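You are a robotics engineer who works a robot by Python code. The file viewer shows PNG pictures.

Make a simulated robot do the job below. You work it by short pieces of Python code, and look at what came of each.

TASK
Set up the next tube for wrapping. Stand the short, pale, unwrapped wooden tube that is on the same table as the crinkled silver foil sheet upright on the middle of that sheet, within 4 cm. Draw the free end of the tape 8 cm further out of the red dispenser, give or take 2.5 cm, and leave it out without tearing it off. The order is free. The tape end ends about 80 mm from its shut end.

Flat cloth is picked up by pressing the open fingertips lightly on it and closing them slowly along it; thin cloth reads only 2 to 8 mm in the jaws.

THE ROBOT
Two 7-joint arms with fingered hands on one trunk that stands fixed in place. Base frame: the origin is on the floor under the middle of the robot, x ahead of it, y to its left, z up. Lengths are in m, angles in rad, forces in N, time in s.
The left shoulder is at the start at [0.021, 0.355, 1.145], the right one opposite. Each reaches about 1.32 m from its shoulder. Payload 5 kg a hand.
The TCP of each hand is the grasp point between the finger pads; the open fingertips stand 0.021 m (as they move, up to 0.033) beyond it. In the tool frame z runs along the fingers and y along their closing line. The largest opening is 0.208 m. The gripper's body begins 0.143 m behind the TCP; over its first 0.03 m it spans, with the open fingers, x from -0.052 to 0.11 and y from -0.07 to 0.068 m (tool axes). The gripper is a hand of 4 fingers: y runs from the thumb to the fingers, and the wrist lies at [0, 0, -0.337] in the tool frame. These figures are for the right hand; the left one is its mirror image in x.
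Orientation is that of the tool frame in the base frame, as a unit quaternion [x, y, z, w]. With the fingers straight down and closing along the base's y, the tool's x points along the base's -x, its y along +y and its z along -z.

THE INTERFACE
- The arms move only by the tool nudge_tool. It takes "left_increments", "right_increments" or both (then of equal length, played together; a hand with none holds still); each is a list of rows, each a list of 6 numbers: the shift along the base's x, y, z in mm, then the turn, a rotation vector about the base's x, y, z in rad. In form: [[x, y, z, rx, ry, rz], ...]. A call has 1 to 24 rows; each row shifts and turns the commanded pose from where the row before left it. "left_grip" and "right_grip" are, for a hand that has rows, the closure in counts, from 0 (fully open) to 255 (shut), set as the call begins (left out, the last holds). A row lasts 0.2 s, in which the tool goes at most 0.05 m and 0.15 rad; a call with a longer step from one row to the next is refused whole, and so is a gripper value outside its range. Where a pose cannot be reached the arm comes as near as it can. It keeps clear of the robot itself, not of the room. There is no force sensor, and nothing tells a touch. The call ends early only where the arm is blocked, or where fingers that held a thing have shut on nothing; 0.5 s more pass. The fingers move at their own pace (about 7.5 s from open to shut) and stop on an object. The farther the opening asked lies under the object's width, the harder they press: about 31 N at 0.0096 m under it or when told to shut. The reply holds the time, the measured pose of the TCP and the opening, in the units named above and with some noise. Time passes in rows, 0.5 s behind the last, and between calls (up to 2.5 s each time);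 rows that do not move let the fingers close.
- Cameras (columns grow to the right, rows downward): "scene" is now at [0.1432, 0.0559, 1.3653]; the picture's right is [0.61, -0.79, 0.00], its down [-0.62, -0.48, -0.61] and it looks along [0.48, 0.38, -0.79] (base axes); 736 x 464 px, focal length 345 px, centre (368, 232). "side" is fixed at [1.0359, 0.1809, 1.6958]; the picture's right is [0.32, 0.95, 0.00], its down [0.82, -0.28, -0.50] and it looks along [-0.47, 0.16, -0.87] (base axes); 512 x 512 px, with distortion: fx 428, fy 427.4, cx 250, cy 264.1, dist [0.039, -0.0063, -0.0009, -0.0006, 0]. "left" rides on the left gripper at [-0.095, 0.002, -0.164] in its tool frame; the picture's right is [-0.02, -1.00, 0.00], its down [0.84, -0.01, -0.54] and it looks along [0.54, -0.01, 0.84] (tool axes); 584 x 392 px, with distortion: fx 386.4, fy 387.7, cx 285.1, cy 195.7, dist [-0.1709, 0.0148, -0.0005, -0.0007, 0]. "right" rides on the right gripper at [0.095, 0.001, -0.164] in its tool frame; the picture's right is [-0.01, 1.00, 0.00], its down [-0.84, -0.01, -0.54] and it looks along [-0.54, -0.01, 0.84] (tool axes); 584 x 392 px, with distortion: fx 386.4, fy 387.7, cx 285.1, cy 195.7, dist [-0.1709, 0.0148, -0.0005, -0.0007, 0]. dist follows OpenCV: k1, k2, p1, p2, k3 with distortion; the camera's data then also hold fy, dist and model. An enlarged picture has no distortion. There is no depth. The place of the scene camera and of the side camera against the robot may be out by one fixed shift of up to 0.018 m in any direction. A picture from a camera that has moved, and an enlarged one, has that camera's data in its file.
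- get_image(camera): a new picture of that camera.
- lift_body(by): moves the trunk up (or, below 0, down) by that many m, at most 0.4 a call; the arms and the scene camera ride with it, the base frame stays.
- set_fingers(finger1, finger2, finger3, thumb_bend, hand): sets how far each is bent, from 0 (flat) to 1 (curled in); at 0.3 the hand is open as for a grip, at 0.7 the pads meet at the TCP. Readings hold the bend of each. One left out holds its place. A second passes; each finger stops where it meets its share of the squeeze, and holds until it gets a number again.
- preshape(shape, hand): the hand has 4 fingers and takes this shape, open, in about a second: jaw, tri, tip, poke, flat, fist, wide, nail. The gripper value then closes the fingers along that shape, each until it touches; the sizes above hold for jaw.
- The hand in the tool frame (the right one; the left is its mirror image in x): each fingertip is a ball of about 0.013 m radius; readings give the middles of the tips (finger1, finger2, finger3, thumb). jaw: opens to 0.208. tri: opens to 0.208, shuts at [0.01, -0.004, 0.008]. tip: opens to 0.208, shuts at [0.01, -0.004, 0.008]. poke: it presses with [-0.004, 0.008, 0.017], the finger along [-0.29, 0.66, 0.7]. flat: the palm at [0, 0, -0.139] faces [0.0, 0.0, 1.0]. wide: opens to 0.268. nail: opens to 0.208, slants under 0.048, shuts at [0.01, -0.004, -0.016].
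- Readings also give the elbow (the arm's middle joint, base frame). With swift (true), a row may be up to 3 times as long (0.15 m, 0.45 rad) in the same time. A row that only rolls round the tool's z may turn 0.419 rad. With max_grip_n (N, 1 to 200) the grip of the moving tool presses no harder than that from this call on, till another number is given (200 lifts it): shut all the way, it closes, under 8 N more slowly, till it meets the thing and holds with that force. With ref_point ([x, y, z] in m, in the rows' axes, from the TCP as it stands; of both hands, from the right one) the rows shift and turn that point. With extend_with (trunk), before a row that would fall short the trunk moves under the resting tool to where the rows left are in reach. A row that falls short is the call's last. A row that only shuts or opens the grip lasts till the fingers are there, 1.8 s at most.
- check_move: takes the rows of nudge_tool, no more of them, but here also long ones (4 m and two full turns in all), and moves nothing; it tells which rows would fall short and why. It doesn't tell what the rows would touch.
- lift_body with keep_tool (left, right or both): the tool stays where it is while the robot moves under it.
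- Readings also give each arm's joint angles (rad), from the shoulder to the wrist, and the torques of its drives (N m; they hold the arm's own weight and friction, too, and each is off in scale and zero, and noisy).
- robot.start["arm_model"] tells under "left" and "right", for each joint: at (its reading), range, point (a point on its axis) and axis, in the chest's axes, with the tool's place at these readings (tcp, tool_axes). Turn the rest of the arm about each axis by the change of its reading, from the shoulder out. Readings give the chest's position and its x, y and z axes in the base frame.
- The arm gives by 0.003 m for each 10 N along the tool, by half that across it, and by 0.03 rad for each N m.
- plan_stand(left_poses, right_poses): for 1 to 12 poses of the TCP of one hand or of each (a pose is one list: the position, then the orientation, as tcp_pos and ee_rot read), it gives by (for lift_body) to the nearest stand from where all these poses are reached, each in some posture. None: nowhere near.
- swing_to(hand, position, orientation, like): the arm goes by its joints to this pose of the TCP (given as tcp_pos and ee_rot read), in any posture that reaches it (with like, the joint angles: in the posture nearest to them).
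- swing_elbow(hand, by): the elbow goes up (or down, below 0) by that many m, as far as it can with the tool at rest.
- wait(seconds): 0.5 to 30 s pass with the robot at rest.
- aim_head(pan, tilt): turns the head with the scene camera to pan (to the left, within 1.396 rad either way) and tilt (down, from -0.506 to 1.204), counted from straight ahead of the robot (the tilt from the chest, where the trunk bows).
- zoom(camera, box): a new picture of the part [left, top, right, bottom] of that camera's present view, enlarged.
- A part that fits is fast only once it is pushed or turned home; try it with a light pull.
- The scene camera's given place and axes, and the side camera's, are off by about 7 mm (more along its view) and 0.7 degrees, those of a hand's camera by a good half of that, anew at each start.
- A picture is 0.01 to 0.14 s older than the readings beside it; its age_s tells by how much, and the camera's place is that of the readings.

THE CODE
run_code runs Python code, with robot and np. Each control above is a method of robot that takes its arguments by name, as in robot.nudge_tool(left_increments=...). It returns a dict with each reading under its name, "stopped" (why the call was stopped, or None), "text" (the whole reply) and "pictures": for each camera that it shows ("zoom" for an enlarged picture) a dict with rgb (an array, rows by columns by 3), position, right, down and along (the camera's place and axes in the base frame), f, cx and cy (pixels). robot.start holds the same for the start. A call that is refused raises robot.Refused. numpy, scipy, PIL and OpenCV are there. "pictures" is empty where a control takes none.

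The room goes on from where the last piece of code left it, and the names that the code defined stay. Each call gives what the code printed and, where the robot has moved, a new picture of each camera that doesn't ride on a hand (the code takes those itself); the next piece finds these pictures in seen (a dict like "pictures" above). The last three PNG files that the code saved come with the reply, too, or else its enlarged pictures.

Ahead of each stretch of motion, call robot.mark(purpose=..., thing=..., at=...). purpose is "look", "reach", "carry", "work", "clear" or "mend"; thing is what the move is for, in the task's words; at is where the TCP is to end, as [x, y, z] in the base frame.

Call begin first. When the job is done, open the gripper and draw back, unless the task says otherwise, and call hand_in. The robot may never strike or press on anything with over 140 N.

Request:
begin()

```text
The code runs in /workdir/runs/start0.
t: 0.0
left_tcp_pos: [0.3923, 0.5491, 1.0939]
left_ee_rot: [-0.233, 0.973, 0.001, 0.001]
left_width: 0.2078
left_shape: jaw
left_bend: [0.3, 0.3, 0.3, 0.3]
left_fingertips: [[-0.0296, 0.1165, 0.008], [0.0293, 0.1167, 0.0079], [0.0292, -0.1169, 0.0081], [-0.0284, -0.1173, 0.0078]]
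left_joint angles: [0.185, 1.958, 0.29, 2.208, -0.974, 1.698, -0.401]
left_joint torques: [24.21, 33.18, 21.55, -11.93, -0.46, -0.16, 0.03]
left_elbow: [0.0175, 0.8208, 1.3516]
right_tcp_pos: [0.4674, 0.0012, 1.0882]
right_ee_rot: [-0.232, 0.973, -0.001, 0.001]
right_width: 0.2079
right_shape: jaw
right_bend: [0.3, 0.3, 0.3, 0.3]
right_fingertips: [[0.0286, 0.116, 0.0087], [-0.0297, 0.1163, 0.0087], [-0.0292, -0.1158, 0.0093], [0.0291, -0.1182, 0.0082]]
right_joint angles: [1.948, 0.283, -1.372, 1.888, -1.127, 1.731, 2.779]
right_joint torques: [49.64, -0.05, 29.67, -10.05, -0.04, 0.33, 0.66]
right_elbow: [0.481, -0.4616, 1.3369]
trunk travel left (down, up): [-0.523, 0.098]
chest position: [0.0013, 0.0004, 1.1454]
chest axes: [[1.0, 0.0, -0.0029], [0.0, 1.0, 0.0], [0.0029, 0.0, 1.0]]
head pan, tilt: [0.661, 0.909]
at 0 s; pictures: scene, side
```

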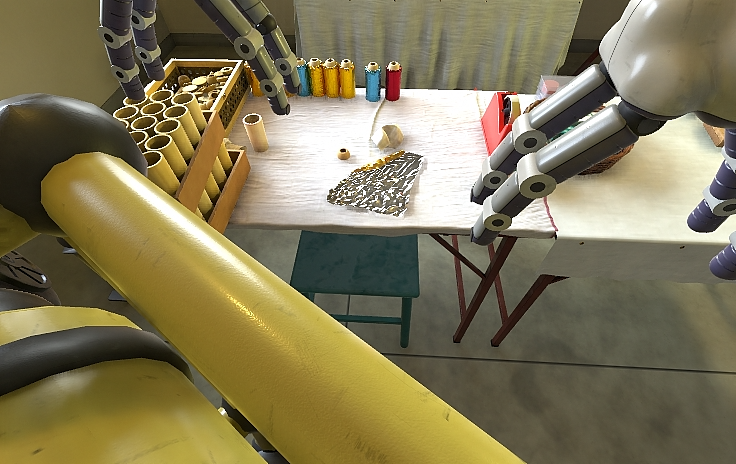

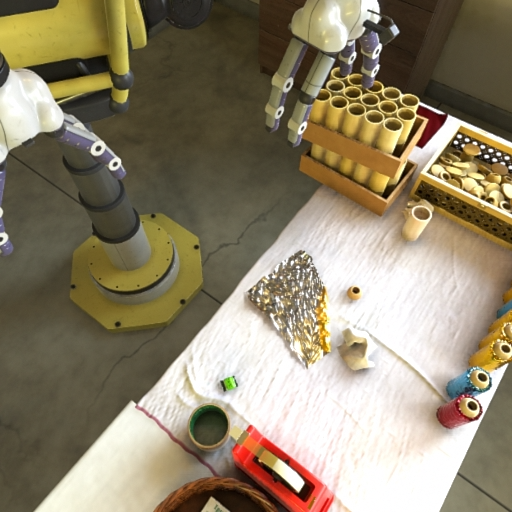

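```python
from PIL import Image
import json
S=robot.start
for k,v in S.items():
    if k not in('pictures','text'): print(k,v)
for k,p in S['pictures'].items():
    print(k,{a:b for a,b in p.items() if a!='rgb'})
def save(p,name):
    Image.fromarray(np.asarray(p['rgb']).astype(np.uint8)).save(name)
Z={}
def zoom(cam,box,name):
    r=robot.zoom(camera=cam,box=box); p=r['pictures']['zoom']; Z[name]=p; save(p,name+'.png'); print(name,p['rgb'].shape,{a:b for a,b in p.items() if a!='rgb'}); return p
def img(cam,name):
    r=robot.get_image(camera=cam); p=r['pictures'][cam]; Z[name]=p; save(p,name+'.png'); print(name,p['rgb'].shape,{a:b for a,b in p.items() if a!='rgb'}); return p
zoom('side',[180,362,340,512],'side_disp')
img('right','r0'); img('left','l0')
```

```text
stopped None
t 0.0
left_tcp_pos [0.3923, 0.5491, 1.0939]
left_ee_rot [-0.233, 0.973, 0.001, 0.001]
left_width 0.2078
left_shape jaw
left_bend [0.3, 0.3, 0.3, 0.3]
left_fingertips [[-0.0296, 0.1165, 0.008], [0.0293, 0.1167, 0.0079], [0.0292, -0.1169, 0.0081], [-0.0284, -0.1173, 0.0078]]
left_joint angles [0.185, 1.958, 0.29, 2.208, -0.974, 1.698, -0.401]
left_joint torques [24.21, 33.18, 21.55, -11.93, -0.46, -0.16, 0.03]
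left_elbow [0.0175, 0.8208, 1.3516]
right_tcp_pos [0.4674, 0.0012, 1.0882]
right_ee_rot [-0.232, 0.973, -0.001, 0.001]
right_width 0.2079
right_shape jaw
right_bend [0.3, 0.3, 0.3, 0.3]
right_fingertips [[0.0286, 0.116, 0.0087], [-0.0297, 0.1163, 0.0087], [-0.0292, -0.1158, 0.0093], [0.0291, -0.1182, 0.0082]]
right_joint angles [1.948, 0.283, -1.372, 1.888, -1.127, 1.731, 2.779]
right_joint torques [49.64, -0.05, 29.67, -10.05, -0.04, 0.33, 0.66]
right_elbow [0.481, -0.4616, 1.3369]
trunk travel left (down, up) [-0.523, 0.098]
chest position [0.0013, 0.0004, 1.1454]
chest axes [[1.0, 0.0, -0.0029], [0.0, 1.0, 0.0], [0.0029, 0.0, 1.0]]
head pan, tilt [0.661, 0.909]
arm_model {'left': {'at': [0.18535, 1.95896, 0.29042, 2.20837, -0.97389, 1.69838, -0.40195], 'range': [[-1.15192, 2.96706], [-0.40143, 2.56563], [-2.56563, 2.56563], [0.03491, 2.51327], [-2.86234, 2.86234], [-2.00713, 2.00713], [-3.00197, 3.00197]], 'point': [[0.02, 0.2686, 0.0], [0.02, 0.3553, 0.0], [0.0094, 0.4968, 0.0569], [0.0177, 0.823, 0.2058], [0.1496, 0.7522, 0.2461], [0.3923, 0.5481, 0.2876], [0.3925, 0.5481, 0.2326]], 'axis': [[0.0, -1.0, 0.0], [0.9829, 0.0, 0.1844], [0.0698, -0.9256, -0.372], [0.4449, 0.3626, -0.8189], [-0.7589, 0.6381, -0.1298], [0.6433, 0.7656, 0.0021], [-0.0033, 0.0001, 1.0]], 'slides': [False, False, False, False, False, False, False], 'tcp': [0.3934, 0.5481, -0.0495], 'tool_axes': [[-0.8916, -0.4528, -0.0029], [-0.4528, 0.8916, -0.0015], [0.0033, -0.0001, -1.0]]}, 'right': {'at': [1.94849, 0.28327, -1.37218, 1.88775, -1.12818, 1.73154, 2.77856], 'range': [[-1.15192, 2.96706], [-0.40143, 2.56563], [-2.56563, 2.56563], [0.03491, 2.51327], [-2.86234, 2.86234], [-2.00713, 2.00713], [-3.00197, 3.00197]], 'point': [[0.02, -0.2686, 0.0], [0.02, -0.3553, 0.0], [0.1565, -0.398, 0.0541],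 [0.4816, -0.4628, 0.191], [0.4994, -0.314, 0.2309], [0.4657, 0.0, 0.282], [0.4658, 0.0, 0.227]], 'axis': [[0.0, -1.0, 0.0], [0.3688, 0.0, -0.9295], [0.8925, -0.2795, 0.3541], [-0.4128, -0.1895, 0.8909], [-0.1053, 0.9815, 0.16], [-0.9943, -0.1062, -0.0026], [0.0026, 0.0001, -1.0]], 'slides': [False, False, False, False, False, False, False], 'tcp': [0.4666, 0.0, -0.0551], 'tool_axes': [[-0.8918, -0.4523, -0.0023], [-0.4523, 0.8918, -0.0011], [0.0026, 0.0001, -1.0]]}}
scene {'position': array([0.1432, 0.0559, 1.3653]), 'right': array([ 0.6139, -0.7893,  0.    ]), 'down': array([-0.6227, -0.4844, -0.6145]), 'along': array([ 0.485 ,  0.3773, -0.7889]), 'f': 344.9, 'cx': 368.0, 'cy': 232.0, 'age_s': 0.028}
right {'position': array([ 0.382 , -0.0407,  1.2524]), 'right': array([-4.385e-01,  8.987e-01, -3.000e-04]), 'down': array([0.7568, 0.3695, 0.5392]), 'along': array([ 0.4848,  0.2361, -0.8422]), 'f': 386.4, 'cx': 285.1, 'cy': 195.7, 'fy': 387.7, 'dist': array([-0.1709,  0.0148, -0.0005, -0.0007,  0.    ]), 'model': 'radial', 'age_s': 0.049}
left {'position': array([0.4775, 0.5918, 1.2589]), 'right': array([ 4.660e-01, -8.848e-01,  5.000e-04]), 'down': array([-0.7454, -0.3922,  0.5391]), 'along': array([-0.4768, -0.2516, -0.8422]), 'f': 386.4, 'cx': 285.1, 'cy': 195.7, 'fy': 387.7, 'dist': array([-0.1709,  0.0148, -0.0005, -0.0007,  0.    ]), 'model': 'radial', 'age_s': 0.025}
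side {'position': array([1.0359, 0.1809, 1.6958]), 'right': array([0.3204, 0.9473, 0.    ]), 'down': array([ 0.8225, -0.2782, -0.4961]), 'along': array([-0.4699,  0.1589, -0.8683]), 'f': 428.0, 'cx': 250.0, 'cy': 264.1, 'fy': 427.4, 'dist': array([ 0.039 , -0.0063, -0.0009, -0.0006,  0.    ]), 'model': 'radial', 'age_s': 0.037}
side_disp (512, 512, 3) {'position': array([1.0359, 0.1809, 1.6958]), 'right': array([0.3204, 0.9473, 0.    ]), 'down': array([ 0.8225, -0.2782, -0.4961]), 'along': array([-0.4699,  0.1589, -0.8683]), 'f': 1373.5, 'cx': 223.9, 'cy': -295.2, 'age_s': 0.037}
r0 (392, 584, 3) {'position': array([ 0.382 , -0.0407,  1.2524]), 'right': array([-4.385e-01,  8.987e-01, -3.000e-04]), 'down': array([0.7568, 0.3695, 0.5392]), 'along': array([ 0.4848,  0.2361, -0.8422]), 'f': 386.4, 'cx': 285.1, 'cy': 195.7, 'fy': 387.7, 'dist': array([-0.1709,  0.0148, -0.0005, -0.0007,  0.    ]), 'model': 'radial', 'age_s': 0.049}
l0 (392, 584, 3) {'position': array([0.4775, 0.5918, 1.2589]), 'right': array([ 4.660e-01, -8.848e-01,  5.000e-04]), 'down': array([-0.7454, -0.3922,  0.5391]), 'along': array([-0.4768, -0.2516, -0.8422]), 'f': 386.4, 'cx': 285.1, 'cy': 195.7, 'fy': 387.7, 'dist': array([-0.1709,  0.0148, -0.0005, -0.0007,  0.    ]), 'model': 'radial', 'age_s': 0.025}
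at 0 s; pictures: side_disp.png, r0.png, l0.png
```

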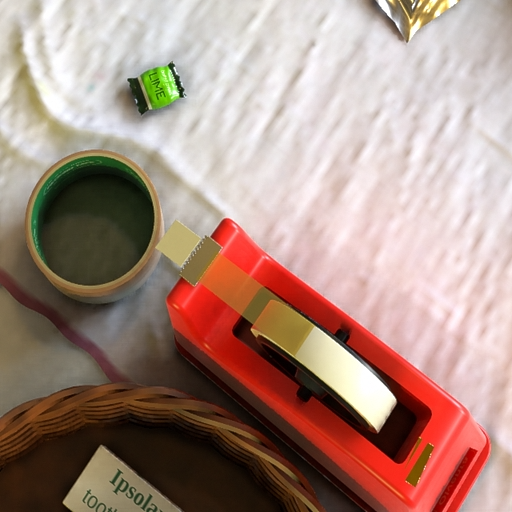

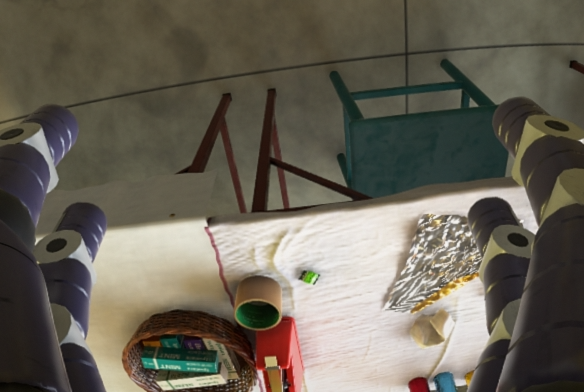

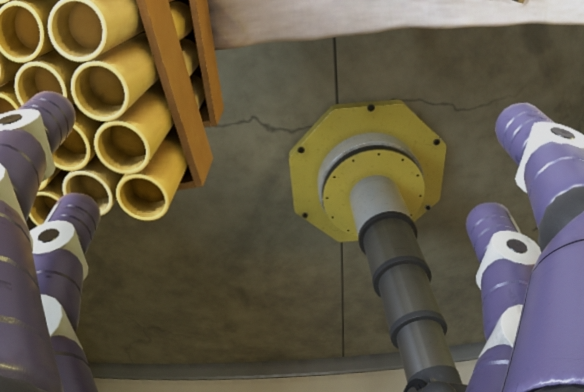

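```python
zoom('scene',[460,70,580,190],'scene_disp')
zoom('right',[210,262,340,392],'r_disp')
zoom('side',[215,410,275,470],'side_tab')
```

```text
scene_disp (464, 736, 3) {'position': array([0.1432, 0.0559, 1.3653]), 'right': array([ 0.6139, -0.7893,  0.    ]), 'down': array([-0.6227, -0.4844, -0.6145]), 'along': array([ 0.485 ,  0.3773, -0.7889]), 'f': 1333.7, 'cx': -219.7, 'cy': 626.4, 'age_s': 0.028}
r_disp (391, 584, 3) {'position': array([ 0.382 , -0.0407,  1.2524]), 'right': array([-4.385e-01,  8.987e-01, -3.000e-04]), 'down': array([0.7568, 0.3695, 0.5392]), 'along': array([ 0.4848,  0.2361, -0.8422]), 'f': 1075.2, 'cx': 321.7, 'cy': -184.8, 'age_s': 0.049}
side_tab (512, 512, 3) {'position': array([1.0359, 0.1809, 1.6958]), 'right': array([0.3204, 0.9473, 0.    ]), 'down': array([ 0.8225, -0.2782, -0.4961]), 'along': array([-0.4699,  0.1589, -0.8683]), 'f': 3667.8, 'cx': 298.3, 'cy': -1245.1, 'age_s': 0.037}
at 0 s; pictures: scene_disp.png, r_disp.png, side_tab.png
```

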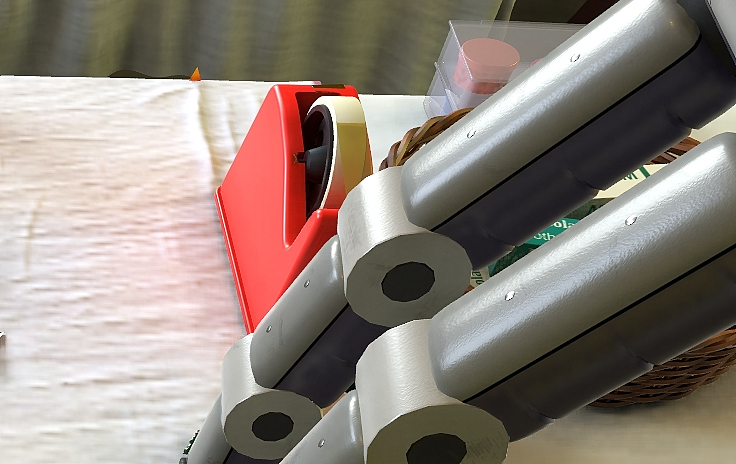

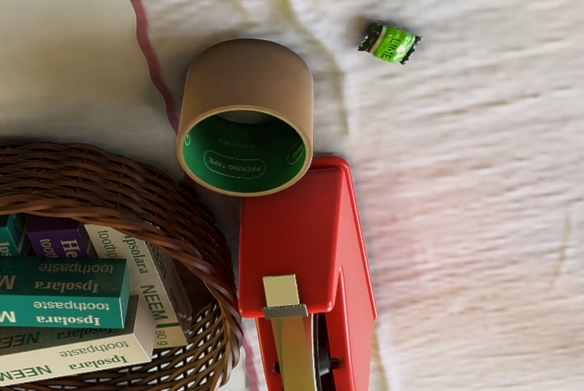

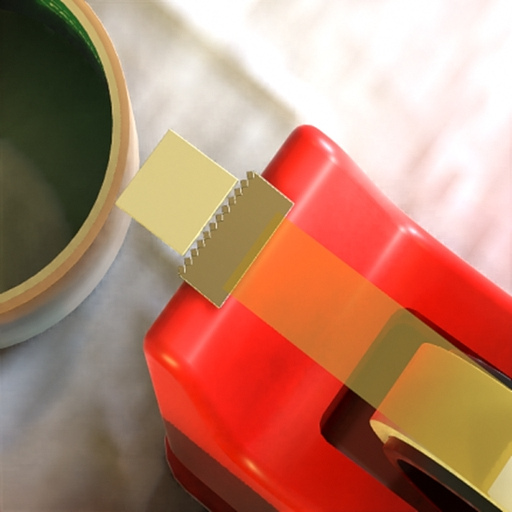

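```python
zoom('scene',[215,90,305,180],'scene_tube')
zoom('side',[375,180,455,260],'side_tube')
zoom('scene',[310,110,440,240],'scene_foil')
```

```text
scene_tube (464, 736, 3) {'position': array([0.1432, 0.0559, 1.3653]), 'right': array([ 0.6139, -0.7893,  0.    ]), 'down': array([-0.6227, -0.4844, -0.6145]), 'along': array([ 0.485 ,  0.3773, -0.7889]), 'f': 1778.3, 'cx': 924.8, 'cy': 732.1, 'age_s': 0.028}
side_tube (512, 512, 3) {'position': array([1.0359, 0.1809, 1.6958]), 'right': array([0.3204, 0.9473, 0.    ]), 'down': array([ 0.8225, -0.2782, -0.4961]), 'along': array([-0.4699,  0.1589, -0.8683]), 'f': 2747.0, 'cx': -796.4, 'cy': 537.6, 'age_s': 0.037}
scene_foil (464, 736, 3) {'position': array([0.1432, 0.0559, 1.3653]), 'right': array([ 0.6139, -0.7893,  0.    ]), 'down': array([-0.6227, -0.4844, -0.6145]), 'along': array([ 0.485 ,  0.3773, -0.7889]), 'f': 1231.1, 'cx': 343.0, 'cy': 435.4, 'age_s': 0.028}
at 0 s; pictures: scene_tube.png, side_tube.png, scene_foil.png
```

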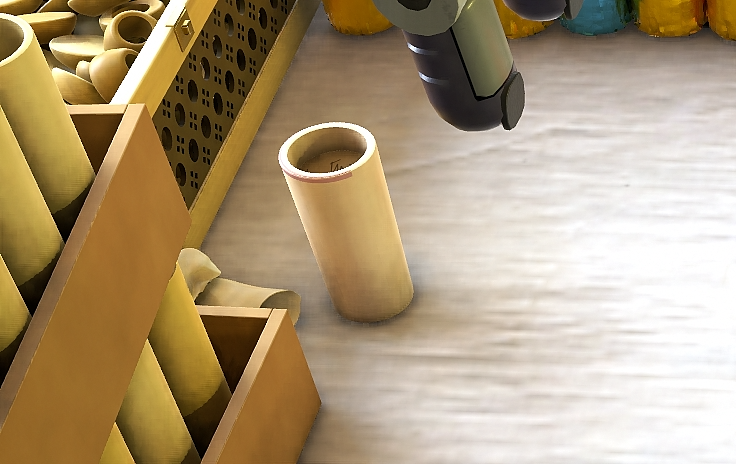

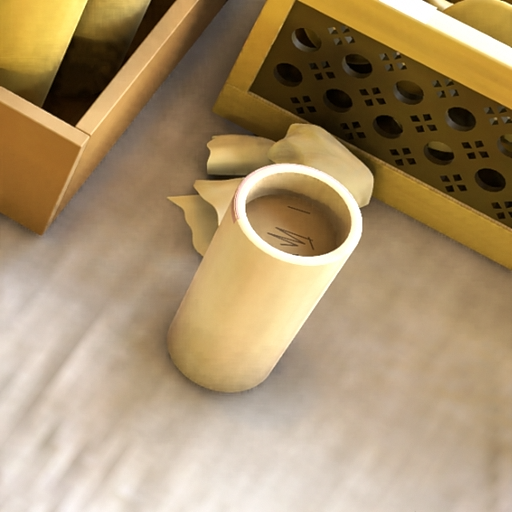

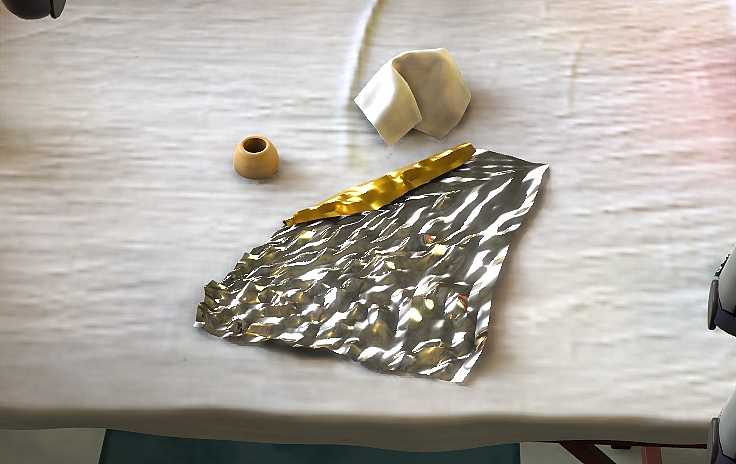

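```python
zoom('side',[235,235,385,385],'side_foil')
zoom('side',[285,60,512,287],'side_rack')
zoom('scene',[100,30,330,260],'scene_rack')
```

```text
side_foil (512, 512, 3) {'position': array([1.0359, 0.1809, 1.6958]), 'right': array([0.3204, 0.9473, 0.    ]), 'down': array([ 0.8225, -0.2782, -0.4961]), 'along': array([-0.4699,  0.1589, -0.8683]), 'f': 1461.9, 'cx': 51.7, 'cy': 99.3, 'age_s': 0.037}
side_rack (512, 512, 3) {'position': array([1.0359, 0.1809, 1.6958]), 'right': array([0.3204, 0.9473, 0.    ]), 'down': array([ 0.8225, -0.2782, -0.4961]), 'along': array([-0.4699,  0.1589, -0.8683]), 'f': 972.2, 'cx': -77.5, 'cy': 459.7, 'age_s': 0.037}
scene_rack (464, 736, 3) {'position': array([0.1432, 0.0559, 1.3653]), 'right': array([ 0.6139, -0.7893,  0.    ]), 'down': array([-0.6227, -0.4844, -0.6145]), 'along': array([ 0.485 ,  0.3773, -0.7889]), 'f': 695.9, 'cx': 676.7, 'cy': 407.5, 'age_s': 0.028}
at 0 s; pictures: side_foil.png, side_rack.png, scene_rack.png
```

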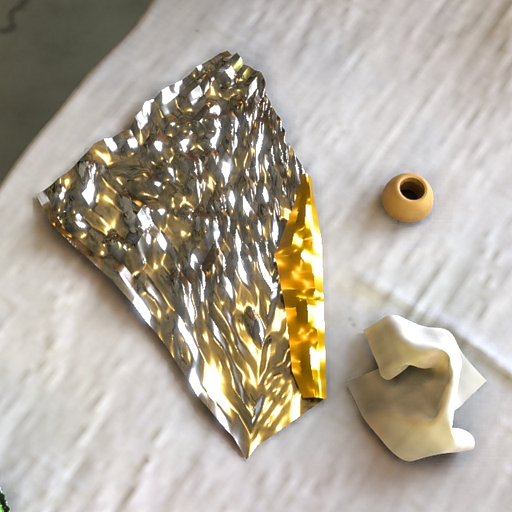

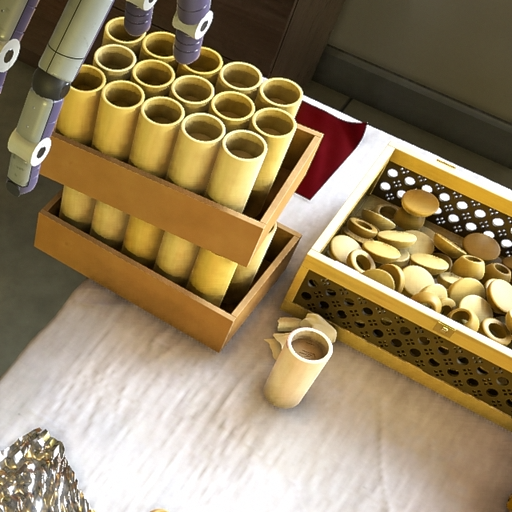

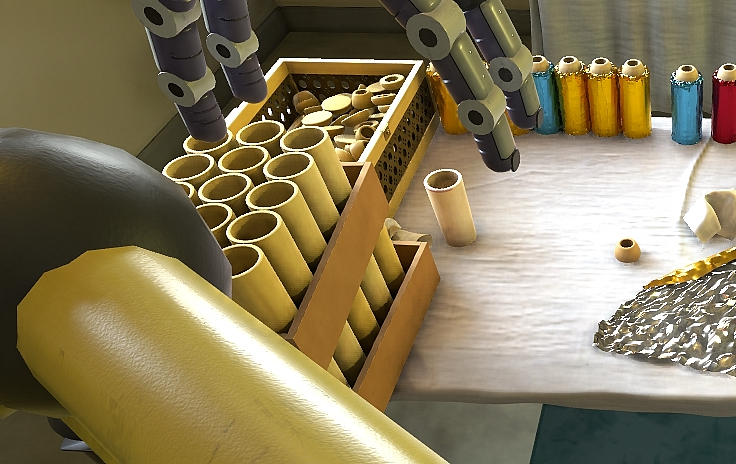

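```python
import cv2
from scipy.spatial.transform import Rotation as Rot
np.set_printoptions(precision=4,suppress=True)
for k in S['pictures']: Z[k+'0']=S['pictures'][k]
def ray(p,u,v):
    if isinstance(p,str): p=Z[p]
    fy=p.get('fy',p['f'])
    if 'dist' in p:
        K=np.array([[p['f'],0,p['cx']],[0,fy,p['cy']],[0,0,1]])
        x,y=cv2.undistortPointsIter(np.array([[[u,v]]],float),K,np.array(p['dist']),None,None,(3,100,1e-9))[0,0]
    else: x=(u-p['cx'])/p['f']; y=(v-p['cy'])/fy
    d=x*np.array(p['right'])+y*np.array(p['down'])+np.array(p['along'])
    return np.array(p['position']),d/np.linalg.norm(d)
def proj(p,X):
    if isinstance(p,str): p=Z[p]
    X=np.atleast_2d(X)-p['position']; Rm=np.array([p['right'],p['down'],p['along']]); c=X@Rm.T
    K=np.array([[p['f'],0,p['cx']],[0,p.get('fy',p['f']),p['cy']],[0,0,1]])
    return cv2.projectPoints(c.reshape(-1,1,3),np.zeros(3),np.zeros(3),K,np.array(p.get('dist',np.zeros(5))))[0][:,0]
def tri(*obs):
    A=np.zeros((3,3));b=np.zeros(3);rs=[ray(*o) for o in obs]
    for o,d in rs:
        M=np.eye(3)-np.outer(d,d);A+=M;b+=M@o
    X=np.linalg.solve(A,b)
    return X,np.array([np.linalg.norm(np.cross(X-o,d)) for o,d in rs])
def onz(p,u,v,z):
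    o,d=ray(p,u,v); return o+d*(z-o[2])/d[2]
print('tube top',tri(('scene_tube',327.5,150),('side_tube',298,214)))
print('bead top',tri(('scene_foil',254.5,145),('side_foil',412,188)))
print('foil c1',tri(('scene_foil',549,165),('side_foil',247,459),('r0',386,310)))
print('foil c2',tri(('scene_foil',466,385),('side_foil',36,196),('r0',424,212)))
print('foil c3',tri(('scene_foil',194,325),('side_foil',226,51)))
print('gold',tri(('scene_foil',284,223),('side_foil',307,174)))
print('tab L',tri(('side_tab',169,129),('r_disp',295,275)))
print('tab R',tri(('side_tab',116,205),('r_disp',263,277)))
print('blade L',tri(('side_tab',252,171),('r_disp',305,305)))
print('blade R',tri(('side_tab',180,273),('r_disp',263,308)))
print('blade back L',tri(('side_tab',293,204),('r_disp',307,315)))
print('blade back R',tri(('side_tab',221,307),('r_disp',265,318)))
print('lime',tri(('side_disp',157,88),('r_disp',390,43)))
print('roll top',tri(('side_disp',94,223),('r_disp',244.5,150)))
print('rack corner low',tri(('scene_tube',287,310),('side_tube',82,147)))
print('rack corner up',tri(('scene_tube',144,105),('side_rack',257,230)))
print('rack tube',tri(('scene_rack',302,138),('side_rack',243,145)))
```

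```text
tube top (array([0.5749, 0.7773, 0.8406]), array([0.004, 0.004]))
bead top (array([0.686 , 0.5649, 0.771 ]), array([0.0024, 0.0024]))
foil c1 (array([0.8208, 0.3879, 0.7541]), array([0.003 , 0.0015, 0.0041]))
foil c2 (array([0.5992, 0.3137, 0.7548]), array([0.0035, 0.0033, 0.0009]))
foil c3 (array([0.5309, 0.4882, 0.7555]), array([0.0029, 0.0029]))
gold (array([0.6459, 0.5043, 0.7558]), array([0.0028, 0.0028]))
tab L (array([0.9002, 0.1962, 0.8653]), array([0.0016, 0.0016]))
tab R (array([0.9111, 0.1806, 0.8646]), array([0.0018, 0.0018]))
blade L (array([0.915 , 0.21  , 0.8719]), array([0.0017, 0.0017]))
blade R (array([0.9292, 0.1893, 0.8715]), array([0.0019, 0.0019]))
blade back L (array([0.924 , 0.2159, 0.8715]), array([0.002, 0.002]))
blade back R (array([0.9383, 0.1951, 0.8711]), array([0.0022, 0.0022]))
lime (array([0.7987, 0.212 , 0.7604]), array([0.0017, 0.0017]))
roll top (array([0.8768, 0.1495, 0.8083]), array([0.0015, 0.0015]))
rack corner low (array([0.5006, 0.7333, 0.8089]), array([0.0045, 0.0045]))
rack corner up (array([0.4738, 0.7389, 0.931 ]), array([0.0023, 0.0023]))
rack tube (array([0.4124, 0.735 , 0.9915]), array([0.0039, 0.0039]))
at 0 s; pictures: none, as the robot has not moved
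```

```python
zt=0.752
print('tube bottom',onz('scene_tube',373,296,zt),onz('side_tube',222,348,zt))
for n,a,b in [('scene_tube',(278,156),(377,145)),('side_tube',(233,205),(362,222))]:
    print('diam',np.linalg.norm(onz(n,*a,.84)-onz(n,*b,.84)))
print('rack low bottom',onz('side_rack',219,351,zt),onz('side_rack',34,246,zt))
print('rack low top',onz('side_rack',234,320,.809),onz('side_rack',39,212,.809),onz('side_rack',300,235,.809))
print('rack up top',onz('side_rack',257,230,.931),onz('side_rack',55,135,.931),onz('side_rack',323,135,.931))
print('box bottom',onz('side_rack',282,306,zt),onz('side_rack',511,430,zt))
print('box latch',tri(('side_rack',446,327),('scene_tube',184,28)))
print('box top',onz('side_rack',308,256,.845),onz('side_rack',511,356,.845))
poly=[(36,196),(100,140),(160,92),(226,51),(262,75),(282,135),(307,174),(322,240),(326,400),(247,459),(190,385),(140,312),(100,265),(50,222)]
P=np.array([onz('side_foil',*q,.755) for q in poly])[:,:2]
poly2=[(194,325),(205,285),(284,223),(475,148),(549,165),(510,245),(490,320),(466,385),(380,372),(325,350),(240,343)]
P2=np.array([onz('scene_foil',*q,.755) for q in poly2])[:,:2]
for Q in (P,P2):
    m=cv2.moments(Q.astype(np.float32)); print('centroid',m['m10']/m['m00'],m['m01']/m['m00'],'minrect',cv2.minAreaRect(Q.astype(np.float32)),'aabb',(Q.min(0)+Q.max(0))/2)
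    for ang in (20,27,35,40):
        Rm=Rot.from_euler('z',ang,degrees=True).as_matrix()[:2,:2]; q=Q@Rm; print(ang,Rm@((q.min(0)+q.max(0))/2))
def tips(r,h):
    return np.array(r[h+'_tcp_pos'])+Rot.from_quat(r[h+'_ee_rot']).apply(np.array(r[h+'_fingertips']))
def overlay(name,pts,rad=0.013,out=None):
    p=Z[name]; im=np.ascontiguousarray(p['rgb']).astype(np.uint8).copy()
    for X in pts:
        uv=proj(p,X)[0]; d=(X-p['position'])@p['along']
        if d>0 and abs(uv).max()<5000: cv2.circle(im,(int(uv[0]*16),int(uv[1]*16)),int(16*rad*p['f']/d),(0,255,0),1,cv2.LINE_AA,4)
    Image.fromarray(im).save((out or name)+'.png')
zoom('side',[255,20,395,160],'side_lh'); overlay('side_lh',tips(S,'left'))
zoom('scene',[200,0,330,130],'scene_lh'); overlay('scene_lh',tips(S,'left'))
overlay('l0',tips(S,'left'),out='l0o')
```

```text
tube bottom [0.573 0.768 0.752] [0.5743 0.7798 0.752 ]
diam 0.04871298660164975
diam 0.04870951824542526
rack low bottom [0.497 0.737 0.752] [0.2727 0.5895 0.752 ]
rack low top [0.4958 0.7399 0.809 ] [0.2696 0.5912 0.809 ] [0.4057 0.8764 0.809 ]
rack up top [0.4718 0.7415 0.931 ] [0.2729 0.5955 0.931 ] [0.3691 0.8798 0.931 ]
box bottom [0.4606 0.8419 0.752 ] [0.7028 1.0004 0.752 ]
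box latch (array([0.6023, 0.9291, 0.8407]), array([0.0055, 0.0055]))
box top [0.4624 0.8408 0.845 ] [0.6564 0.976  0.845 ]
centroid 0.6641699979366141 0.4231075354233215 minrect ((0.6742439270019531, 0.44272786378860474), (0.24932773411273956, 0.19938549399375916), 18.43718147277832) aabb [0.6758 0.4129]
20 [0.6744 0.4423]
27 [0.6727 0.4392]
35 [0.6667 0.4328]
40 [0.6634 0.4287]
centroid 0.6614082179168544 0.4169594088442851 minrect ((0.6720576882362366, 0.43777036666870117), (0.24645443260669708, 0.1958329975605011), 18.61385726928711) aabb [0.6753 0.4075]
20 [0.6724 0.4374]
27 [0.6708 0.4337]
35 [0.6643 0.427 ]
40 [0.6608 0.4225]
side_lh (512, 512, 3) {'position': array([1.0359, 0.1809, 1.6958]), 'right': array([0.3204, 0.9473, 0.    ]), 'down': array([ 0.8225, -0.2782, -0.4961]), 'along': array([-0.4699,  0.1589, -0.8683]), 'f': 1575.3, 'cx': -18.4, 'cy': 890.3, 'age_s': 0.037}
scene_lh (464, 736, 3) {'position': array([0.1432, 0.0559, 1.3653]), 'right': array([ 0.6139, -0.7893,  0.    ]), 'down': array([-0.6227, -0.4844, -0.6145]), 'along': array([ 0.485 ,  0.3773, -0.7889]), 'f': 1231.1, 'cx': 735.6, 'cy': 828.1, 'age_s': 0.028}
at 0 s; pictures: side_lh.png, scene_lh.png, l0o.png
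```

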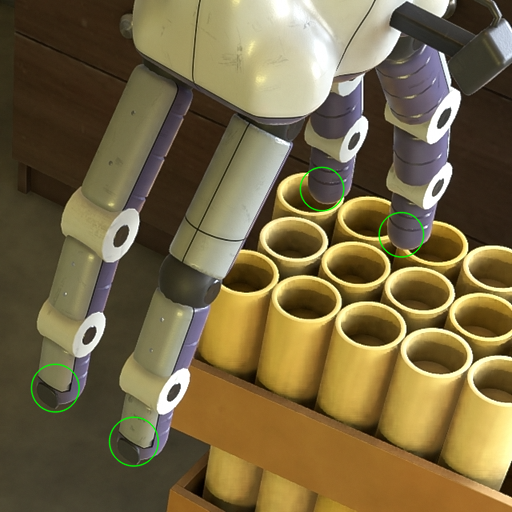

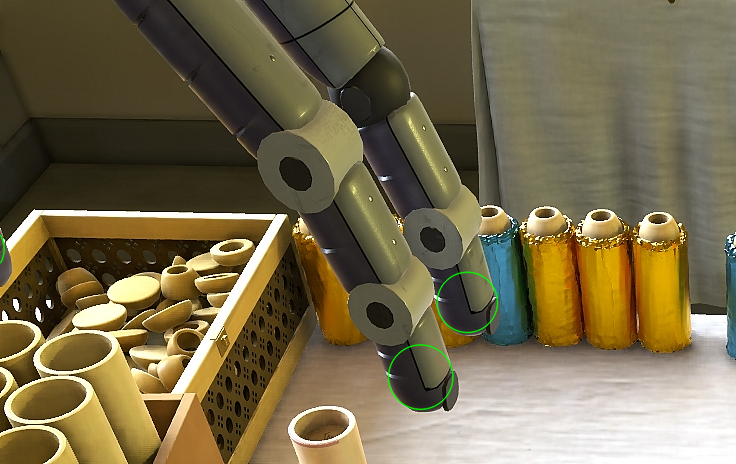

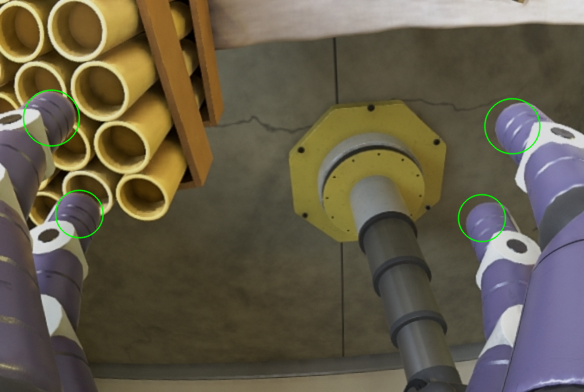

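```python
from scipy.interpolate import CubicSpline, PchipInterpolator
from scipy.spatial.transform import Slerp
def down(yaw,tilt=0):
    # tilt>0: fingers lean forward (away from robot)
    return Rot.from_euler('z',yaw,degrees=True)*Rot.from_euler('y',180-tilt,degrees=True)
def rows(p0,R0,way,R1,n,ease=True):
    pts=np.vstack([p0]+list(way)); s=np.r_[0,np.cumsum(np.linalg.norm(np.diff(pts,axis=0),axis=1)+1e-9)]
    sp=PchipInterpolator(s/s[-1],pts); t=np.linspace(0,1,n+1)
    if ease: t=0.25*t+0.75*(0.5-0.5*np.cos(np.pi*t))
    t=np.clip(t,0,1)
    P=sp(t); Rs=Slerp([0,1],Rot.concatenate([R0,R1]))(t)
    return [list(map(float,np.r_[(P[i+1]-P[i])*1000,(Rs[i+1]*Rs[i].inv()).as_rotvec()])) for i in range(n)]
cmd={h:[np.array(S[h+'_tcp_pos']),Rot.from_quat(S[h+'_ee_rot'])] for h in('left','right')}
def show(r,h='left'):
    print('t',r['t'],'stopped',r['stopped'])
    for k in ('tcp_pos','ee_rot','width','bend','fingertips','joint angles','joint torques','elbow'): print(' ',k,r[h+'_'+k])
    print('  chest',r['chest position'])
def go(h,way,R1,n,**kw):
    global last
    rw=rows(cmd[h][0],cmd[h][1],way,R1,n)
    last=robot.nudge_tool(**{h+'_increments':rw},**kw)
    cmd[h]=[np.array(way[-1],float),R1]; show(last,h); return last
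RY=down(34.5)
pts=[cmd['left'][0],[0.574,0.775,0.90],[0.574,0.775,0.822],[0.60,0.68,0.90],[0.664,0.424,0.826],[0.664,0.424,0.92],[0.88,0.172,0.93],[0.884,0.174,0.873],[0.818,0.129,0.873],[0.80,0.13,1.0]]
rw=[list(np.r_[(np.array(b)-np.array(a))*1000,(RY*cmd['left'][1].inv()).as_rotvec() if i==0 else np.zeros(3)]) for i,(a,b) in enumerate(zip(pts[:-1],pts[1:]))]
print(robot.check_move(left_increments=rw)['text'])
print((RY*cmd['left'][1].inv()).as_rotvec())
print(np.cumsum(np.array(rows(*cmd['left'],[[0.525,0.675,1.06],[0.574,0.775,0.905]],RY,16)),0)[:,:3]/1000+cmd['left'][0])
```

```text
left hand would fall short: row 6, 7, 8, 9 (row 6: joint 1, 2 at its end (1 is at the shoulder); short by 0.152 m and 0.0 rad; another posture of the arm reaches the last pose; with extend_with the robot looks for a place from which the rows are in reach)
left fingertips at the last pose, as now bent (base frame): [[0.759, 0.242, 0.993], [0.712, 0.209, 0.993], [0.844, 0.016, 0.993], [0.892, 0.049, 0.993]]
[-0.0025  0.0013  0.1321]
[[0.4003 0.5555 1.0938]
 [0.4131 0.5659 1.0932]
 [0.4299 0.5797 1.0917]
 [0.4498 0.5964 1.0888]
 [0.4711 0.6153 1.084 ]
 [0.4922 0.6355 1.0773]
 [0.511  0.6562 1.0689]
 [0.5259 0.6764 1.0593]
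 [0.5384 0.6958 1.0448]
 [0.5496 0.7139 1.0241]
 [0.5588 0.7301 0.9997]
 [0.5656 0.7441 0.9743]
 [0.5701 0.7557 0.9504]
 [0.5726 0.7647 0.9301]
 [0.5736 0.7711 0.9147]
 [0.574  0.775  0.905 ]]
at 0 s; pictures: scene, side
```

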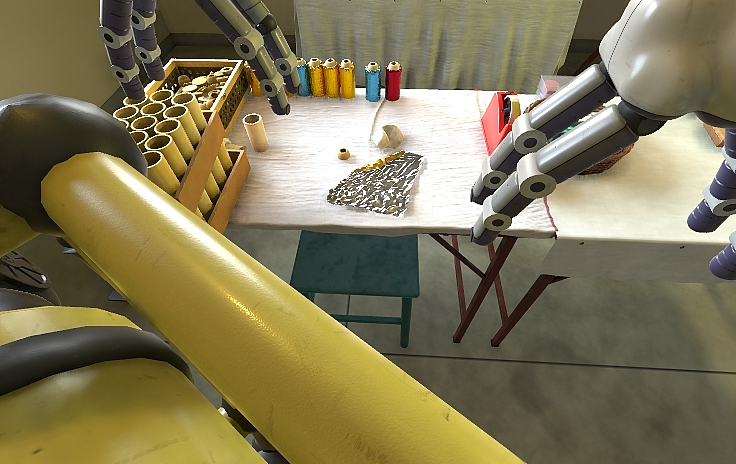

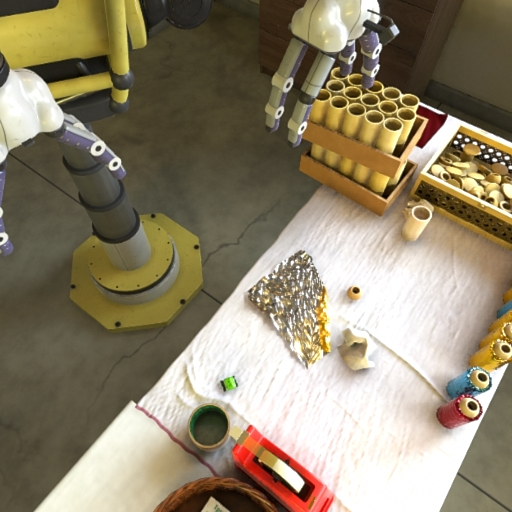

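```python
U=np.array([np.cos(np.radians(34.5)),np.sin(np.radians(34.5)),0]); V=np.array([-U[1],U[0],0]); K=np.array([0,0,1.])
tab=np.array([0.9056,0.1884,0.865])+0.005*U
for tilt in (0,5,10,15,20,30,45):
  for sx in (-0.029,0.029):
    R1=down(34.5,tilt); tcp=tab-R1.apply([sx,0,0.008])
    pts=[cmd['right'][0],tcp+0.06*K-0.02*U,tcp,tcp-0.08*U,tcp-0.1*U+0.1*K]
    rw=[list(np.r_[(np.array(b)-np.array(a))*1000,(R1*cmd['right'][1].inv()).as_rotvec() if i==0 else np.zeros(3)]) for i,(a,b) in enumerate(zip(pts[:-1],pts[1:]))]
    print(tilt,sx,tcp,robot.check_move(right_increments=rw)['text'].split('\n')[0])
print('front top L',tri(('side_tab',305,124),('r_disp',335,308)))
print('front top R',tri(('side_tab',143,346),('r_disp',240,313)))
print('front bottom L',onz('r_disp',345,157,zt))
for X in (tri(('side_tab',305,124),('r_disp',335,308))[0],onz('r_disp',345,157,zt),tab-0.005*U,np.array([0.922,0.1997,0.8715]),np.array([0.8768,0.1495,0.8083])): print(X@U,X@V,X[2])
```

```text
0 -0.029 [0.8858 0.1748 0.873 ] right hand would fall short: row 1, 2, 3 (row 1: the arm would meet the robot's body; short by 0.047 m and 0.017 rad; another posture of the arm reaches the last pose; with extend_with the robot looks for a place from which the rows are in reach)
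0 0.029 [0.9336 0.2077 0.873 ] right hand would fall short: row 1, 2, 3, 4 (row 1: the arm would meet the robot's body; short by 0.114 m and 0.017 rad; no clear posture reaches the last pose from here; it does with the tool turned by [0.157, -0.209, 0.0] rad about the base axes; with extend_with the robot looks for a place from which the rows are in reach)
5 -0.029 [0.8853 0.1745 0.8704] right hand would fall short: row 1, 2 (row 1: the arm would meet the robot's body; short by 0.011 m and 0.0 rad; another posture of the arm reaches the last pose; with extend_with the robot looks for a place from which the rows are in reach)
5 0.029 [0.933  0.2072 0.8755] right hand would fall short: row 1, 2, 3 (row 1: the arm would meet the robot's body; short by 0.084 m and 0.035 rad; another posture of the arm reaches the last pose; with extend_with the robot looks for a place from which the rows are in reach)
10 -0.029 [0.885  0.1743 0.8678] every row is in reach
10 0.029 [0.9321 0.2066 0.8779] right hand would fall short: row 1, 2, 3 (row 1: the arm would meet the robot's body; short by 0.05 m and 0.017 rad; another posture of the arm reaches the last pose; with extend_with the robot looks for a place from which the rows are in reach)
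15 -0.029 [0.8849 0.1742 0.8652] every row is in reach
15 0.029 [0.9311 0.2059 0.8802] right hand would fall short: row 1, 2 (row 1: the arm would meet the robot's body; short by 0.01 m and 0.0 rad; another posture of the arm reaches the last pose; with extend_with the robot looks for a place from which the rows are in reach)
20 -0.029 [0.885  0.1742 0.8626] every row is in reach
20 0.029 [0.9299 0.2051 0.8824] every row is in reach
30 -0.029 [0.8857 0.1747 0.8574] every row is in reach
30 0.029 [0.9271 0.2032 0.8864] every row is in reach
45 -0.029 [0.8882 0.1764 0.8502] every row is in reach
45 0.029 [0.922  0.1996 0.8912] every row is in reach
front top L (array([0.9091, 0.2252, 0.8727]), array([0.0001, 0.0001]))
front top R (array([0.94  , 0.1783, 0.8715]), array([0.0012, 0.0012]))
front bottom L [0.916  0.2376 0.752 ]
0.8767872582396238 -0.32936801715909797 0.8727313677795662
0.8894897344148183 -0.32305160493934293 0.752
0.8530396114527359 -0.35767211422274076 0.865
0.8729556714233876 -0.3576485505768794 0.8715
0.807271574604046 -0.3734181233367021 0.8083
at 0 s; pictures: scene, side
```

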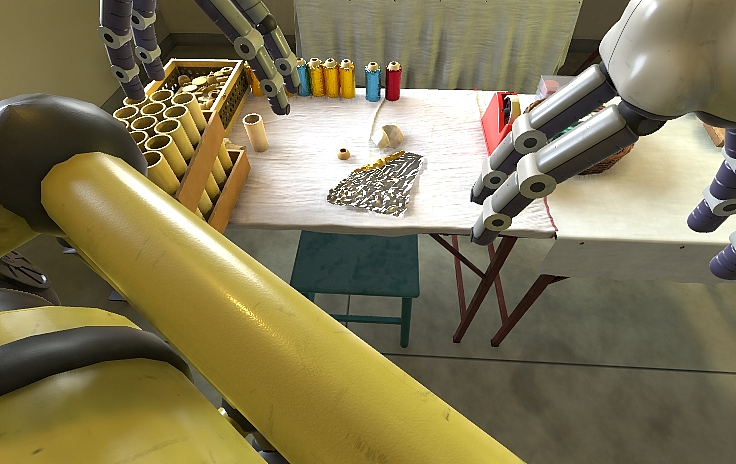

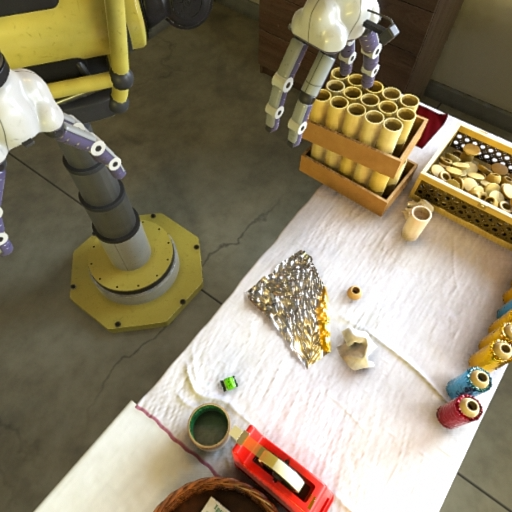

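```python
robot.mark(purpose='reach',thing='short pale wooden tube',at=[0.574,0.775,0.822])
r=go('left',[[0.530,0.668,1.06],[0.574,0.775,0.905]],RY,20,left_grip=160)
img('left','l1'); overlay('l1',tips(r,'left'),out='l1o')
print(proj('l1',[0.574,0.775,0.84]))
```

```text
t 4.5 stopped None
  tcp_pos [0.5753, 0.7729, 0.9062]
  ee_rot [-0.294, 0.956, -0.004, -0.001]
  width 0.0772
  bend [0.55, 0.55, 0.55, 0.55]
  fingertips [[-0.0293, 0.0502, 0.0078], [0.0292, 0.0505, 0.0079], [0.0289, -0.0514, 0.0077], [-0.0289, -0.0516, 0.0082]]
  joint angles [-0.312, 1.916, 0.213, 1.7, -1.251, 1.415, -0.78]
  joint torques [38.77, 42.89, 27.67, -6.01, -0.36, -0.2, 0.11]
  elbow [0.1094, 0.8321, 1.3041]
  chest [0.0014, 0.0003, 1.1454]
l1 (392, 584, 3) {'position': array([0.6517, 0.8299, 1.0709]), 'right': array([ 0.574 , -0.8188,  0.0046]), 'down': array([-0.6894, -0.4803,  0.5422]), 'along': array([-0.4418, -0.3144, -0.8402]), 'f': 386.4, 'cx': 285.1, 'cy': 195.7, 'fy': 387.7, 'dist': array([-0.1709,  0.0148, -0.0005, -0.0007,  0.    ]), 'model': 'radial', 'age_s': 0.047}
[[283.9803 124.6455]]
at 4 s; pictures: scene, side, l1.png, l1o.png
```

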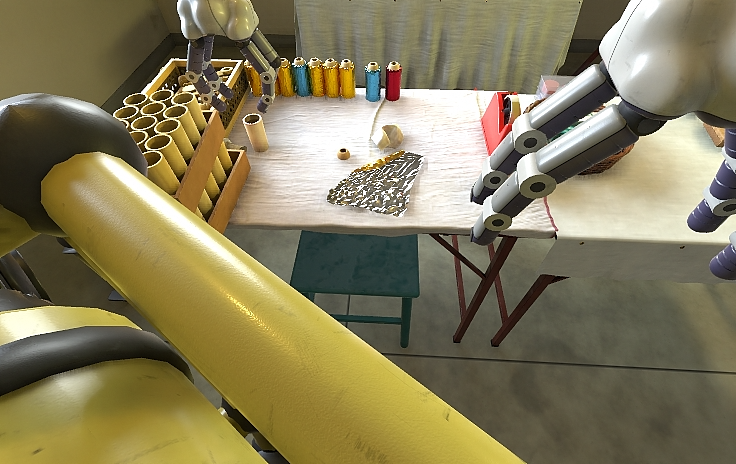

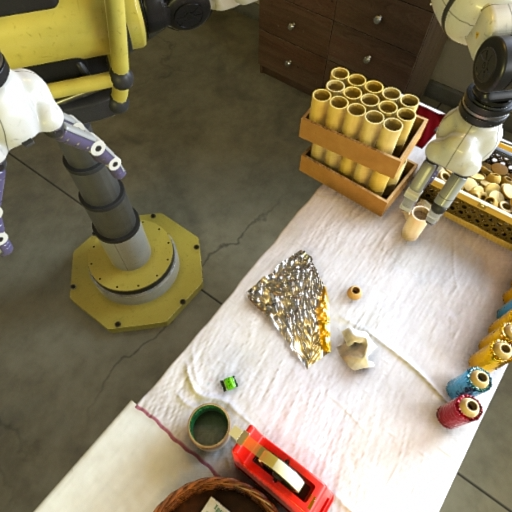

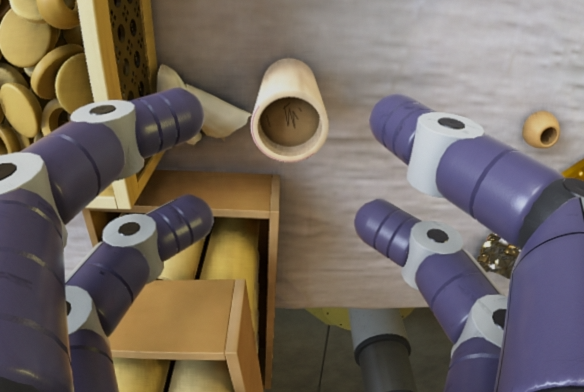

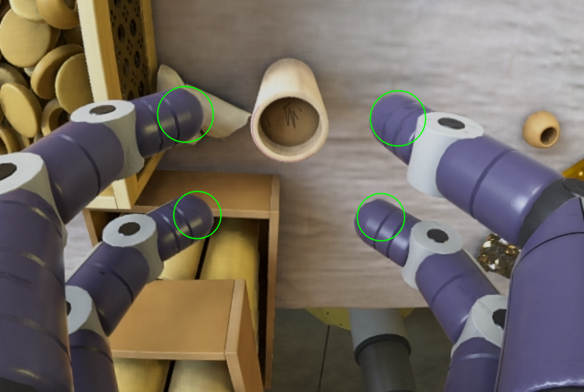

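```python
zoom('left',[220,45,360,175],'l1z')
print(tri(('l1',289.5,125),('scene_tube',327.5,150),('side_tube',298,214)))
print(tri(('l1',289.5,125),('scene_tube',327.5,150)))
print(onz('l1',289.5,125,.84),onz('l1',289,85,zt))
print(np.linalg.norm(onz('l1',251,124,.84)-onz('l1',329,124,.84)))
print(tri(('l1',548,135),('scene_foil',254.5,145),('side_foil',412,188)), onz('l1',548,135,.771))
zoom('side',[385,160,475,250],'side_t1'); overlay('side_t1',tips(r,'left'),.0115)
zoom('scene',[195,70,285,160],'scene_t1'); overlay('scene_t1',tips(r,'left'),.0115)
```

```text
l1z (391, 584, 3) {'position': array([0.6517, 0.8299, 1.0709]), 'right': array([ 0.574 , -0.8188,  0.0046]), 'down': array([-0.6894, -0.4803,  0.5422]), 'along': array([-0.4418, -0.3144, -0.8402]), 'f': 1122.5, 'cx': 276.8, 'cy': 451.2, 'age_s': 0.047}
(array([0.5755, 0.7745, 0.8426]), array([0.0022, 0.0037, 0.0049]))
(array([0.5753, 0.7721, 0.8395]), array([0.0005, 0.0005]))
[0.5758 0.772  0.84  ] [0.5761 0.7711 0.752 ]
0.04990614420748265
(array([0.686 , 0.5625, 0.7746]), array([0.0023, 0.0032, 0.0032])) [0.6874 0.5562 0.771 ]
side_t1 (512, 512, 3) {'position': array([1.0359, 0.1809, 1.6958]), 'right': array([0.3204, 0.9473, 0.    ]), 'down': array([ 0.8225, -0.2782, -0.4961]), 'along': array([-0.4699,  0.1589, -0.8683]), 'f': 2444.0, 'cx': -763.9, 'cy': 591.3, 'age_s': 0.026}
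scene_t1 (464, 736, 3) {'position': array([0.1432, 0.0558, 1.3653]), 'right': array([ 0.614 , -0.7893, -0.0001]), 'down': array([-0.6227, -0.4844, -0.6145]), 'along': array([ 0.485 ,  0.3773, -0.7889]), 'f': 1778.3, 'cx': 1027.9, 'cy': 835.2, 'age_s': 0.049}
at 4 s; pictures: l1z.png, side_t1.png, scene_t1.png
```

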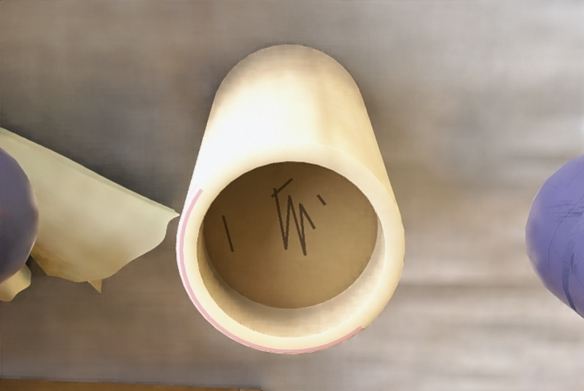

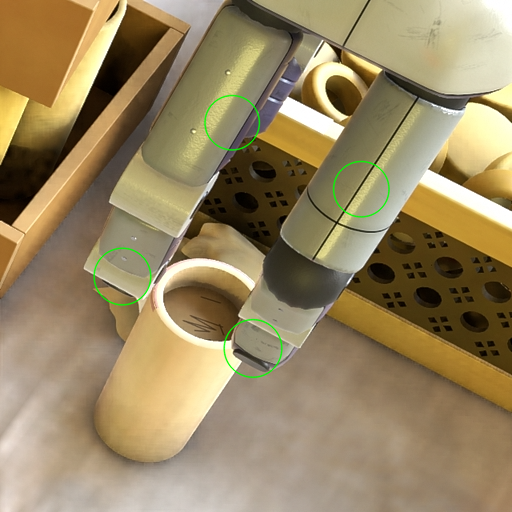

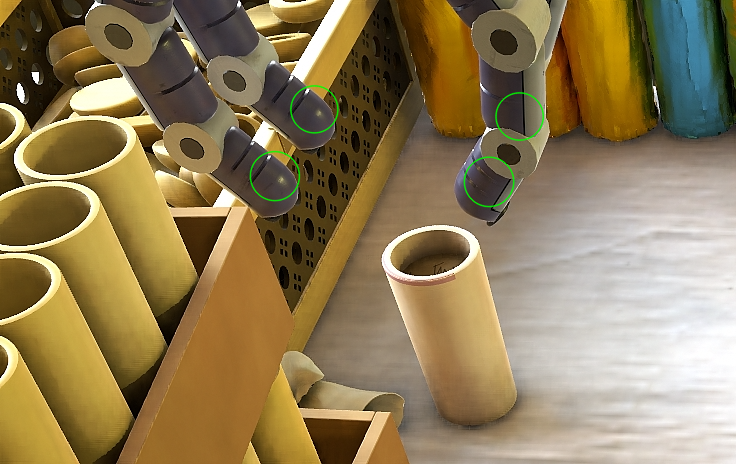

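```python
robot.mark(purpose='reach',thing='short pale wooden tube',at=[0.577,0.773,0.823])
r=go('left',[[0.577,0.7735,0.823]],RY,7,left_grip=185,max_grip_n=10)
img('left','l2')
r=robot.nudge_tool(left_increments=[[0]*6],left_grip=255,max_grip_n=10); show(r)
img('left','l3')
zoom('side',[375,170,465,260],'side_t2')
```

```text
t 6.4 stopped None
  tcp_pos [0.5783, 0.7719, 0.824]
  ee_rot [-0.294, 0.956, -0.003, -0.002]
  width 0.0572
  bend [0.59, 0.59, 0.59, 0.59]
  fingertips [[-0.0286, 0.0417, 0.0088], [0.0289, 0.0425, 0.0088], [0.0292, -0.0424, 0.0092], [-0.029, -0.0425, 0.0079]]
  joint angles [-0.44, 1.906, 0.201, 1.716, -1.292, 1.278, -0.764]
  joint torques [40.34, 41.1, 26.88, -4.38, -0.36, -0.06, -0.12]
  elbow [0.1285, 0.8341, 1.2878]
  chest [0.0013, 0.0004, 1.1454]
l2 (392, 584, 3) {'position': array([0.6554, 0.8279, 0.9875]), 'right': array([ 0.5737, -0.8191,  0.0028]), 'down': array([-0.6896, -0.4812,  0.5411]), 'along': array([-0.4419, -0.3124, -0.8409]), 'f': 386.4, 'cx': 285.1, 'cy': 195.7, 'fy': 387.7, 'dist': array([-0.1709,  0.0148, -0.0005, -0.0007,  0.    ]), 'model': 'radial', 'age_s': 0.019}
t 8.7 stopped None
  tcp_pos [0.5785, 0.7721, 0.8239]
  ee_rot [-0.294, 0.956, -0.003, -0.001]
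  width 0.0101
  bend [0.7, 0.7, 0.69, 0.68]
  fingertips [[-0.029, 0.0151, 0.0084], [0.0285, 0.0139, 0.0072], [0.0285, -0.016, 0.0084], [-0.0301, -0.0162, 0.0074]]
  joint angles [-0.438, 1.904, 0.201, 1.716, -1.293, 1.278, -0.764]
  joint torques [40.3, 41.26, 27.91, -5.31, -0.31, -0.08, -0.01]
  elbow [0.1285, 0.8341, 1.2878]
  chest [0.0014, 0.0004, 1.1454]
l3 (392, 584, 3) {'position': array([0.6554, 0.828 , 0.9875]), 'right': array([ 0.5738, -0.8189,  0.003 ]), 'down': array([-0.6898, -0.4814,  0.5408]), 'along': array([-0.4415, -0.3125, -0.8411]), 'f': 386.4, 'cx': 285.1, 'cy': 195.7, 'fy': 387.7, 'dist': array([-0.1709,  0.0148, -0.0005, -0.0007,  0.    ]), 'model': 'radial', 'age_s': 0.046}
side_t2 (512, 512, 3) {'position': array([1.0359, 0.1809, 1.6958]), 'right': array([0.3204, 0.9473, 0.    ]), 'down': array([ 0.8225, -0.2782, -0.4961]), 'along': array([-0.4699,  0.1589, -0.8683]), 'f': 2441.8, 'cx': -707.2, 'cy': 534.8, 'age_s': 0.025}
at 9 s; pictures: scene, side, l2.png, l3.png, side_t2.png
```

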